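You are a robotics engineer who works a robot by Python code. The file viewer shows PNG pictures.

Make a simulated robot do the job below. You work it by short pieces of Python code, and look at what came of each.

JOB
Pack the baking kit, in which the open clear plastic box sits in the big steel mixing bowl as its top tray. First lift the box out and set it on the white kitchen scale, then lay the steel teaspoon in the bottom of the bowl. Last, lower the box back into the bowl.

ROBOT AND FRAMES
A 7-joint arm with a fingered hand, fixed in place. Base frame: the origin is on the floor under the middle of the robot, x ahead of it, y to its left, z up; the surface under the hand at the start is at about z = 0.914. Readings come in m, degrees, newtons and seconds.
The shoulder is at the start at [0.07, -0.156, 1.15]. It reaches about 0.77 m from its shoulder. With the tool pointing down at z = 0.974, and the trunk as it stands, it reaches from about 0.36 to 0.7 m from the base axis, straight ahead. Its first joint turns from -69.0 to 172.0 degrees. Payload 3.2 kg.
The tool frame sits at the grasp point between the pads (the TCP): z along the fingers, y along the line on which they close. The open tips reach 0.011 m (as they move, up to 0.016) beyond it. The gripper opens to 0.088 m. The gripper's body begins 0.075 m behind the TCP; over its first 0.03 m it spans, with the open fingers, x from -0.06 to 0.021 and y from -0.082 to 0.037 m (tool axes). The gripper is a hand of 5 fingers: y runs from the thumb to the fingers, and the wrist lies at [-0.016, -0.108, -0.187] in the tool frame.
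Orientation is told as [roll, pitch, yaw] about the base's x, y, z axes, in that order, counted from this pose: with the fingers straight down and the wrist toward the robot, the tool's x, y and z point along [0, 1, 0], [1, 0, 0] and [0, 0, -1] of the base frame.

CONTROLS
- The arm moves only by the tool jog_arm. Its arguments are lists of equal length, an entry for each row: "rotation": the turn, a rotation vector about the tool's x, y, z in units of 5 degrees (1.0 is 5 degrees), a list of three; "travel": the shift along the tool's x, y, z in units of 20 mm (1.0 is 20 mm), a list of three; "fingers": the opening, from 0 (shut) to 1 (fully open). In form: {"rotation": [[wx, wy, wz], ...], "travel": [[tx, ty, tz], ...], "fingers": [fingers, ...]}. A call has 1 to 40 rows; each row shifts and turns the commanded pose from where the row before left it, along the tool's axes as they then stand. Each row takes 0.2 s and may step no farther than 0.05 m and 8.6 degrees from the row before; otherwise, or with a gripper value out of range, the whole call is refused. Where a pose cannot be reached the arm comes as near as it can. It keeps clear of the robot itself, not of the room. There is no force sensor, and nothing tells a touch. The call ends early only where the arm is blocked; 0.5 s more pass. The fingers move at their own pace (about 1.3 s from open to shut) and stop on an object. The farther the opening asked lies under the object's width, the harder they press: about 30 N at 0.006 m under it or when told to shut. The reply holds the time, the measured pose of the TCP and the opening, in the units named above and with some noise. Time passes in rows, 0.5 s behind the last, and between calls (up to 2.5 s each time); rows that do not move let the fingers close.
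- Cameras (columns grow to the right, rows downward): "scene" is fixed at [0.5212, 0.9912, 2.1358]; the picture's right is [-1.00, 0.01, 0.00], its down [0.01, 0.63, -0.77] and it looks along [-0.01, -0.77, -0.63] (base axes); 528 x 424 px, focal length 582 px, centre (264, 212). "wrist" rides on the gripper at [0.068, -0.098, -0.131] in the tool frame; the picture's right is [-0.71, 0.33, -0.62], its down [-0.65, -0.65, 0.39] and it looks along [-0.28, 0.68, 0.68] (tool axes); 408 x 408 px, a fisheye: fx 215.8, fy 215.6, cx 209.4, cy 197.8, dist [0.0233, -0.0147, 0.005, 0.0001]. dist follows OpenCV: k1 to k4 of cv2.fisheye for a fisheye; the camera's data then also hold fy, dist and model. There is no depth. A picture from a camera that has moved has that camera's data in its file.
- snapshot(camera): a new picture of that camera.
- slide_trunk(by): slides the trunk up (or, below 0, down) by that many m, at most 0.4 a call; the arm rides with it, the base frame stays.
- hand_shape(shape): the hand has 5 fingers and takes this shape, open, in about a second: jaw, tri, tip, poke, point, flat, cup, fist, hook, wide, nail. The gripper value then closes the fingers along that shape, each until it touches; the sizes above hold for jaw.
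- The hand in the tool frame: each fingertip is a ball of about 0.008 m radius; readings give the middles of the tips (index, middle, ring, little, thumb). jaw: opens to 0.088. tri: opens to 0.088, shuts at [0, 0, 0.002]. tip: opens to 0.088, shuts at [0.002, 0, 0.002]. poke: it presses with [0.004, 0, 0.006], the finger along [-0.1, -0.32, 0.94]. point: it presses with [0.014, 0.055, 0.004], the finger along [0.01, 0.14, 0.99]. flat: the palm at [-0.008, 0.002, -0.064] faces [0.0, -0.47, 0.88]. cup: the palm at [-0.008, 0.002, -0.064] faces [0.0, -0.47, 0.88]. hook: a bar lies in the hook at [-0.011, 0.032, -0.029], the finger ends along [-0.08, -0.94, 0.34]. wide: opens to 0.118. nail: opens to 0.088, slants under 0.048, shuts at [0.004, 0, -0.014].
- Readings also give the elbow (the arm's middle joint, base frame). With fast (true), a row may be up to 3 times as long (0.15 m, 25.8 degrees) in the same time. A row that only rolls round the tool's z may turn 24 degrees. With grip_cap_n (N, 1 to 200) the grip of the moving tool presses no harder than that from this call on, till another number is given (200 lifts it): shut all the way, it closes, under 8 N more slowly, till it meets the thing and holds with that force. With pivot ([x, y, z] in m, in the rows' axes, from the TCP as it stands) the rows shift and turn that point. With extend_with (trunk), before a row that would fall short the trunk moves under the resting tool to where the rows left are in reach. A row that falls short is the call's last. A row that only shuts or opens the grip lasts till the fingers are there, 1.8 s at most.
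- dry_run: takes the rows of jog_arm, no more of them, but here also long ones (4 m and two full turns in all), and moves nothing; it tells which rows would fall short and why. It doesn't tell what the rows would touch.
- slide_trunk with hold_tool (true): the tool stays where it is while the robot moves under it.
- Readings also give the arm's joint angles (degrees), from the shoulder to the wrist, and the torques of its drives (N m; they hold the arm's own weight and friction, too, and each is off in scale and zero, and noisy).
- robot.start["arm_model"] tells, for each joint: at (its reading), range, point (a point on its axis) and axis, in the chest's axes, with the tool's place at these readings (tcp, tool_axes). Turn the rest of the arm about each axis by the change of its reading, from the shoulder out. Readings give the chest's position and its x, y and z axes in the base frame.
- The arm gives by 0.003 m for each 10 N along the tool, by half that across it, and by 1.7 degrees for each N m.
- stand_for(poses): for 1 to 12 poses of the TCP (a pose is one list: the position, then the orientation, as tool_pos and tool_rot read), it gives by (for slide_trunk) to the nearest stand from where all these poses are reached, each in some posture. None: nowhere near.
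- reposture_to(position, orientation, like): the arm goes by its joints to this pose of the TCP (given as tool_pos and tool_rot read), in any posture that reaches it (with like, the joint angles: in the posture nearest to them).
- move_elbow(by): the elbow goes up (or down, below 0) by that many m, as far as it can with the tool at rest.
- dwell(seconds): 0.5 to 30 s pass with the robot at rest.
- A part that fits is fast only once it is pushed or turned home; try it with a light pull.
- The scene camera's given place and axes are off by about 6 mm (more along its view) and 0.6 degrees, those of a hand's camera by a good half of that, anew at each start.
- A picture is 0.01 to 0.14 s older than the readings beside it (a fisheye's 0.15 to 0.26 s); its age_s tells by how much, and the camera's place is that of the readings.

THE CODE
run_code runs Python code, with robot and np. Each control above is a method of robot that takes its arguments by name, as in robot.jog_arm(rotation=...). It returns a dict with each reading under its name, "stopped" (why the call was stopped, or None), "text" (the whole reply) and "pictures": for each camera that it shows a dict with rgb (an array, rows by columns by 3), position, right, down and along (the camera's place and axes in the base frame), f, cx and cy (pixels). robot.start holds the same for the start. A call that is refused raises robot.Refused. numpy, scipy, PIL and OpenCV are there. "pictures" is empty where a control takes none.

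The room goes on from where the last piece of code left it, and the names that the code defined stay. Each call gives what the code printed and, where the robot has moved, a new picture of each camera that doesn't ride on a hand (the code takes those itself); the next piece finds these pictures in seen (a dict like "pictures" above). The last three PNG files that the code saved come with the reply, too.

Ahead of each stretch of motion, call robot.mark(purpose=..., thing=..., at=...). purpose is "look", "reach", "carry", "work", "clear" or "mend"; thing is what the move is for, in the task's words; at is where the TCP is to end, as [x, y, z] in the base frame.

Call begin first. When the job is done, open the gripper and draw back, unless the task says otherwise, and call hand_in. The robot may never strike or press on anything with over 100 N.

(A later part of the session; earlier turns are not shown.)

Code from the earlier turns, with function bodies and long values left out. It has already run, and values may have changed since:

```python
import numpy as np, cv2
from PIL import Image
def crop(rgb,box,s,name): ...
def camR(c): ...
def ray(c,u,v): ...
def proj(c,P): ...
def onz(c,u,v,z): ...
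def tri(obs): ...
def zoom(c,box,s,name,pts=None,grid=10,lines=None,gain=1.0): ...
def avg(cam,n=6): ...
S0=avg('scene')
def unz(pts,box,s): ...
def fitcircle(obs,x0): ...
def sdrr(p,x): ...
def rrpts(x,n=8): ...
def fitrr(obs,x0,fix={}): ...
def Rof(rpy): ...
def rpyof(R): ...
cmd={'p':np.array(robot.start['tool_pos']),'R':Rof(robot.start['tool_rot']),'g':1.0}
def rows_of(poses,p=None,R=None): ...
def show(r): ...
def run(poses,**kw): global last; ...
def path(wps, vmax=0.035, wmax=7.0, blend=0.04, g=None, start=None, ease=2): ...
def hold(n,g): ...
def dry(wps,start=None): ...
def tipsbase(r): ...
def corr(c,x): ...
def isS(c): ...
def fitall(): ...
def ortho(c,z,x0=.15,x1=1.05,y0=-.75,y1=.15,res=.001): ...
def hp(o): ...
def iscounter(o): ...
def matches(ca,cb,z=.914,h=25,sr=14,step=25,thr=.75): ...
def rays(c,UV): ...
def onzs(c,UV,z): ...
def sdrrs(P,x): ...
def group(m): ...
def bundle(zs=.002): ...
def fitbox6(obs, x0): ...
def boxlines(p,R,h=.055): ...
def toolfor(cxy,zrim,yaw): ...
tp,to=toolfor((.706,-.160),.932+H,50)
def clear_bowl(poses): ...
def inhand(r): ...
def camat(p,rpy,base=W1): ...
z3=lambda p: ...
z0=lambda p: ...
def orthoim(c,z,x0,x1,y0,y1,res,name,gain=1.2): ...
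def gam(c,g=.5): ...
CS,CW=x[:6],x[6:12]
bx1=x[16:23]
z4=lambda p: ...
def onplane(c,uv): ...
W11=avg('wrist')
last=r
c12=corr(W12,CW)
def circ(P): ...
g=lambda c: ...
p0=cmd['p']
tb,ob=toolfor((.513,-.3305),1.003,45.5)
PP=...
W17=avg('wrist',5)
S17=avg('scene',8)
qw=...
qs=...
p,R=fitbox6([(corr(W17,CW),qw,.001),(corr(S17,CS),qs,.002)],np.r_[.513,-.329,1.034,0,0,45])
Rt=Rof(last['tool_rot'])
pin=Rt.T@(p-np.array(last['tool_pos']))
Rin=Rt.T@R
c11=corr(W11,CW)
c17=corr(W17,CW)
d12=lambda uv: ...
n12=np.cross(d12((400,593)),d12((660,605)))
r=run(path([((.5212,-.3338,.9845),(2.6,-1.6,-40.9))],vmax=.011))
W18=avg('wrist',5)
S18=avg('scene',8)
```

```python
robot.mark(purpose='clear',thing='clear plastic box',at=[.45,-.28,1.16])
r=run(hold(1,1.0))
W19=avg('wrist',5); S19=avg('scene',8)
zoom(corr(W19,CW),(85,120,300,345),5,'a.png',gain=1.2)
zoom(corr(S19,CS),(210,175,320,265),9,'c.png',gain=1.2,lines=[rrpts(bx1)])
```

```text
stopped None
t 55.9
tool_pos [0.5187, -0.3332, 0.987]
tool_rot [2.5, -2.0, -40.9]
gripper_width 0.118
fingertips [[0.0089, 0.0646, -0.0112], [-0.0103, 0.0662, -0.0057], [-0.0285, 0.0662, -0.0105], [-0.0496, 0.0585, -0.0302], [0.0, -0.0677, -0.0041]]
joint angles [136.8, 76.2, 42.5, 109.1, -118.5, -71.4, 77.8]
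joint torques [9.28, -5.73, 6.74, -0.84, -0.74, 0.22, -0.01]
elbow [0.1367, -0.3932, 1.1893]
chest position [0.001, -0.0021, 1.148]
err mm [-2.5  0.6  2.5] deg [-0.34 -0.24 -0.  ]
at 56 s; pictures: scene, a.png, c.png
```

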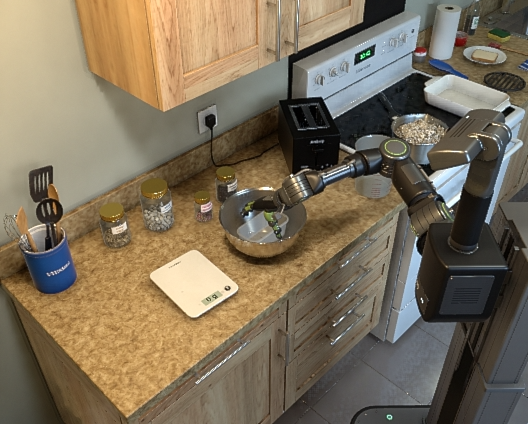

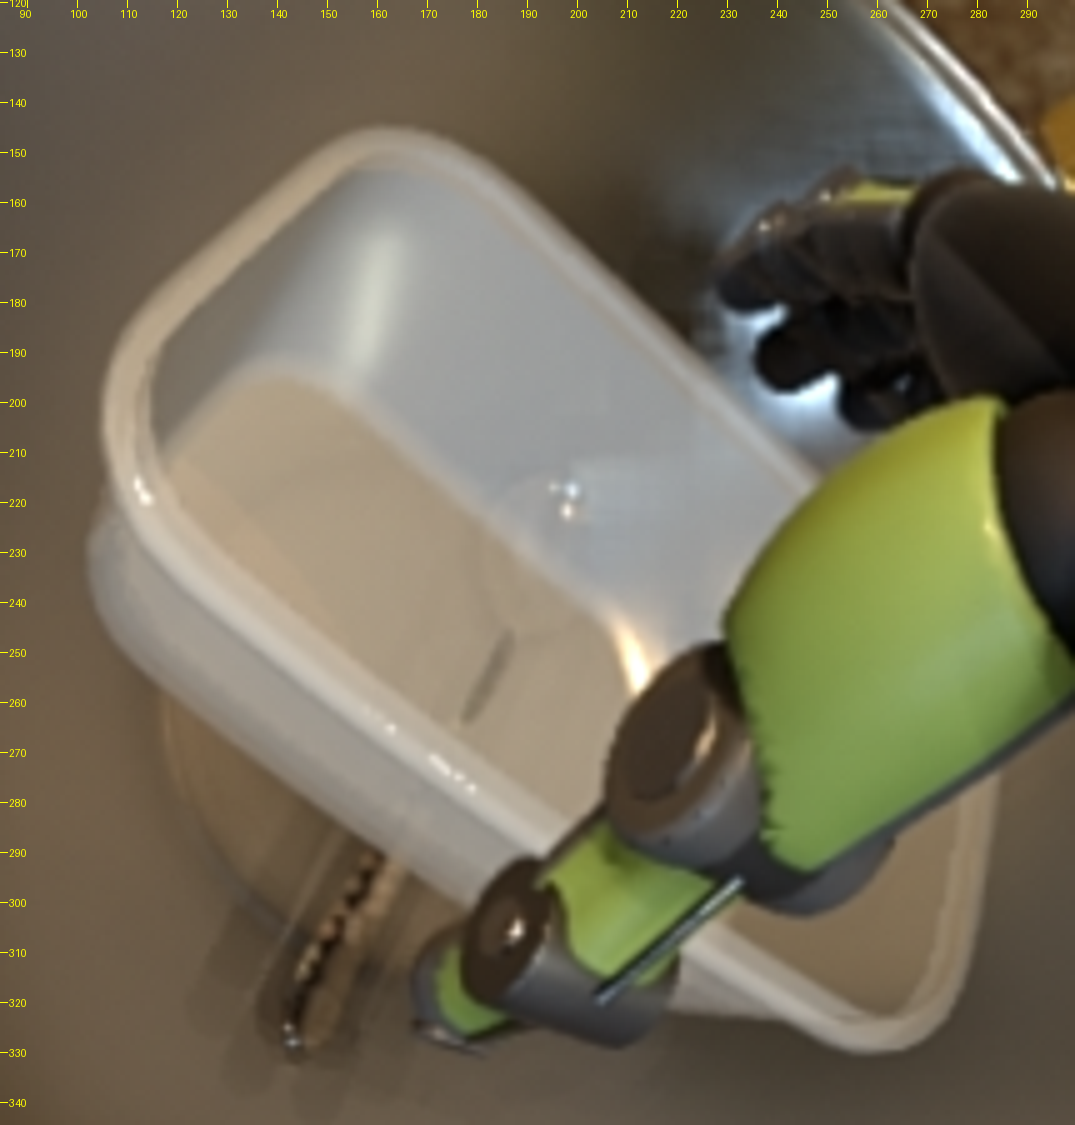

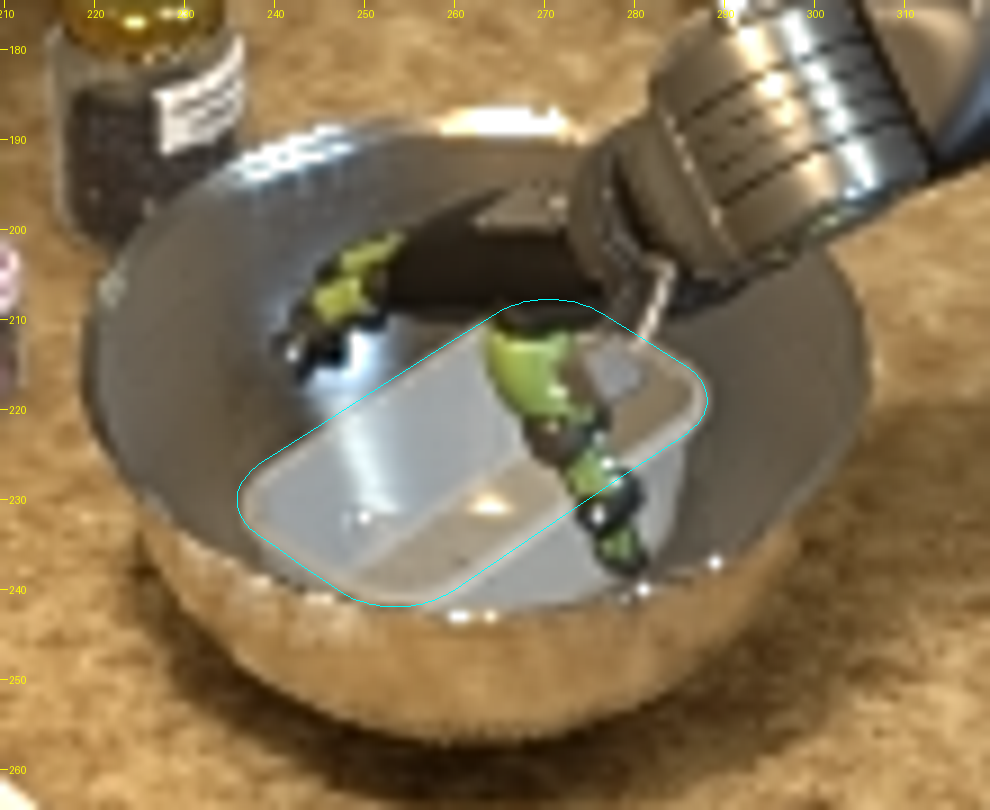

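```python
p0=cmd['p']; o0=rpyof(cmd['R'])
PP=path([((p0[0],p0[1],1.11),o0),((.45,-.28,1.18),(0,0,-30))],vmax=.03,blend=.045)
d=robot.dry_run(**rows_of(PP)); print(d['text'])
if 'every row is in reach' in d['text']:
    r=run(PP)
    W20=avg('wrist',5); S20=avg('scene',8)
    zoom(corr(W20,CW),(90,130,270,320),6,'a.png',gain=1.2)
    zoom(corr(S20,CS),(210,175,320,265),9,'b.png',gain=1.2)
    Image.fromarray(np.clip(np.hstack([S0['rgb'],S20['rgb'],np.abs(S20['rgb']*S0['rgb'].mean()/S20['rgb'].mean()-S0['rgb'])*3]),0,255).astype(np.uint8)).save('c.png')
```

```text
every row is in reach
fingertips at the last pose, as now bent (base frame): [[0.51, -0.304, 1.193], [0.502, -0.321, 1.188], [0.493, -0.336, 1.192], [0.476, -0.351, 1.212], [0.391, -0.245, 1.186]]
stopped None
t 58.5
tool_pos [0.4475, -0.2799, 1.1816]
tool_rot [0.1, -0.3, -30.2]
gripper_width 0.1176
fingertips [[0.0089, 0.0646, -0.0112], [-0.0103, 0.0665, -0.0065], [-0.0285, 0.0662, -0.0105], [-0.0496, 0.0585, -0.0302], [0.0, -0.0677, -0.0041]]
joint angles [157.5, 73.0, 58.3, 110.4, -95.3, -97.9, 58.7]
joint torques [6.94, -7.04, 5.4, -2.07, -0.59, 0.44, -0.03]
elbow [0.1194, -0.3849, 1.2294]
chest position [0.0007, -0.0012, 1.1459]
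err mm [-2.5  0.1  1.6] deg [-0.06 -0.31 -0.2 ]
at 59 s; pictures: scene, a.png, b.png, c.png
```

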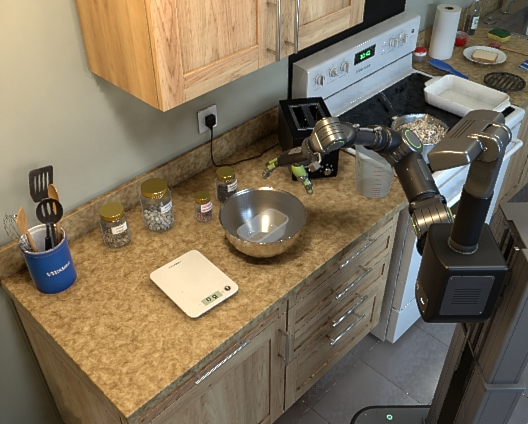

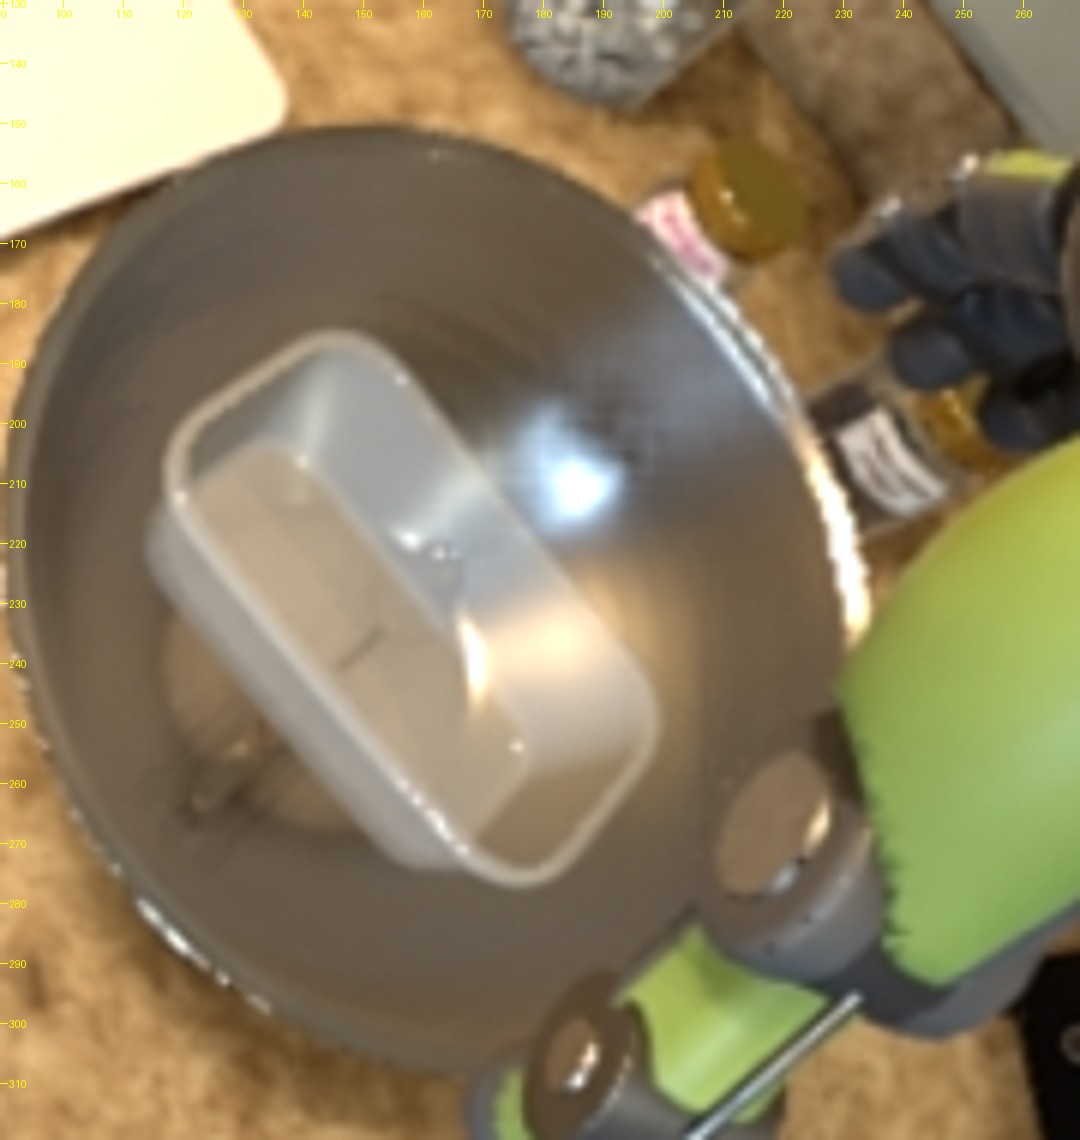

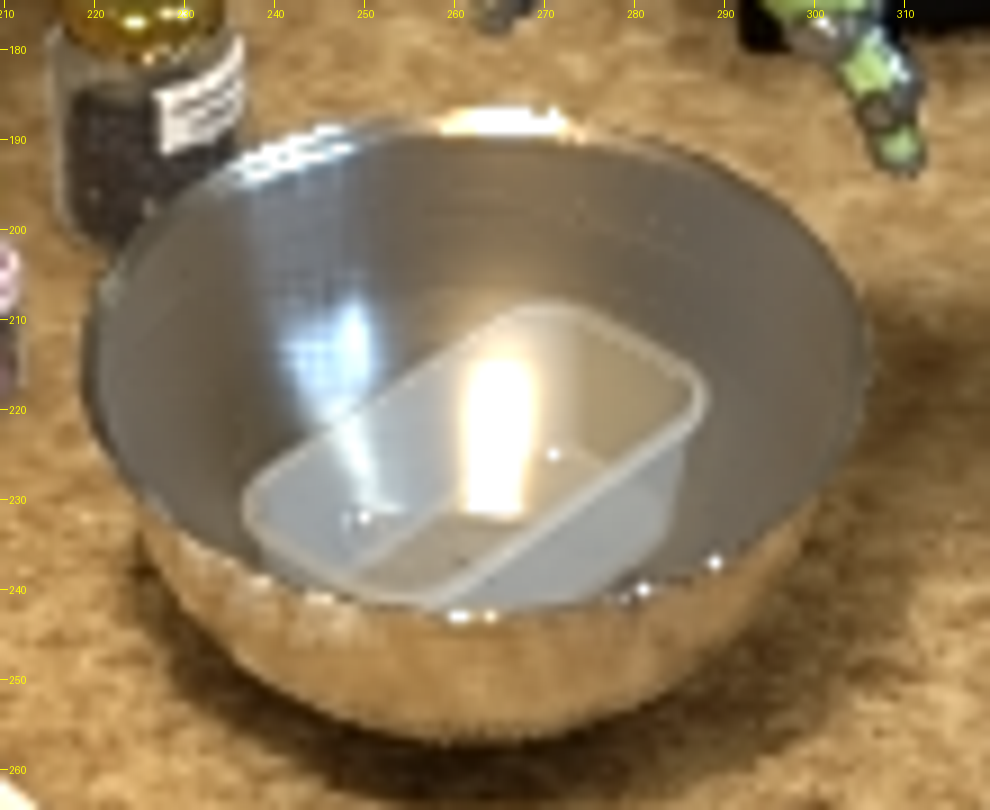

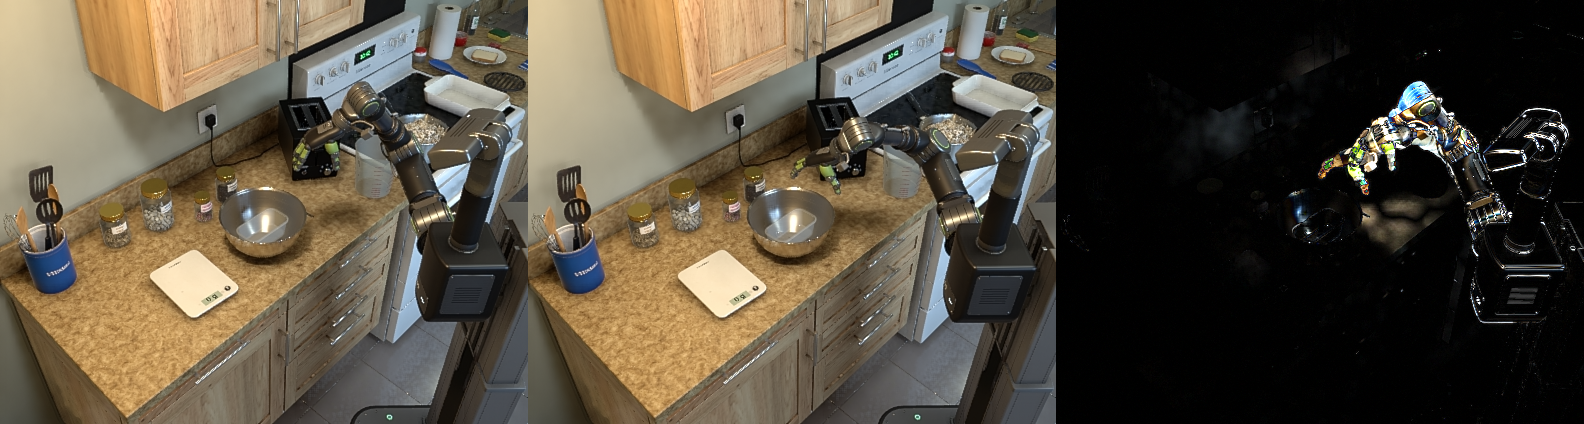

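Request:
hand_in()

```text
Handed in.
```

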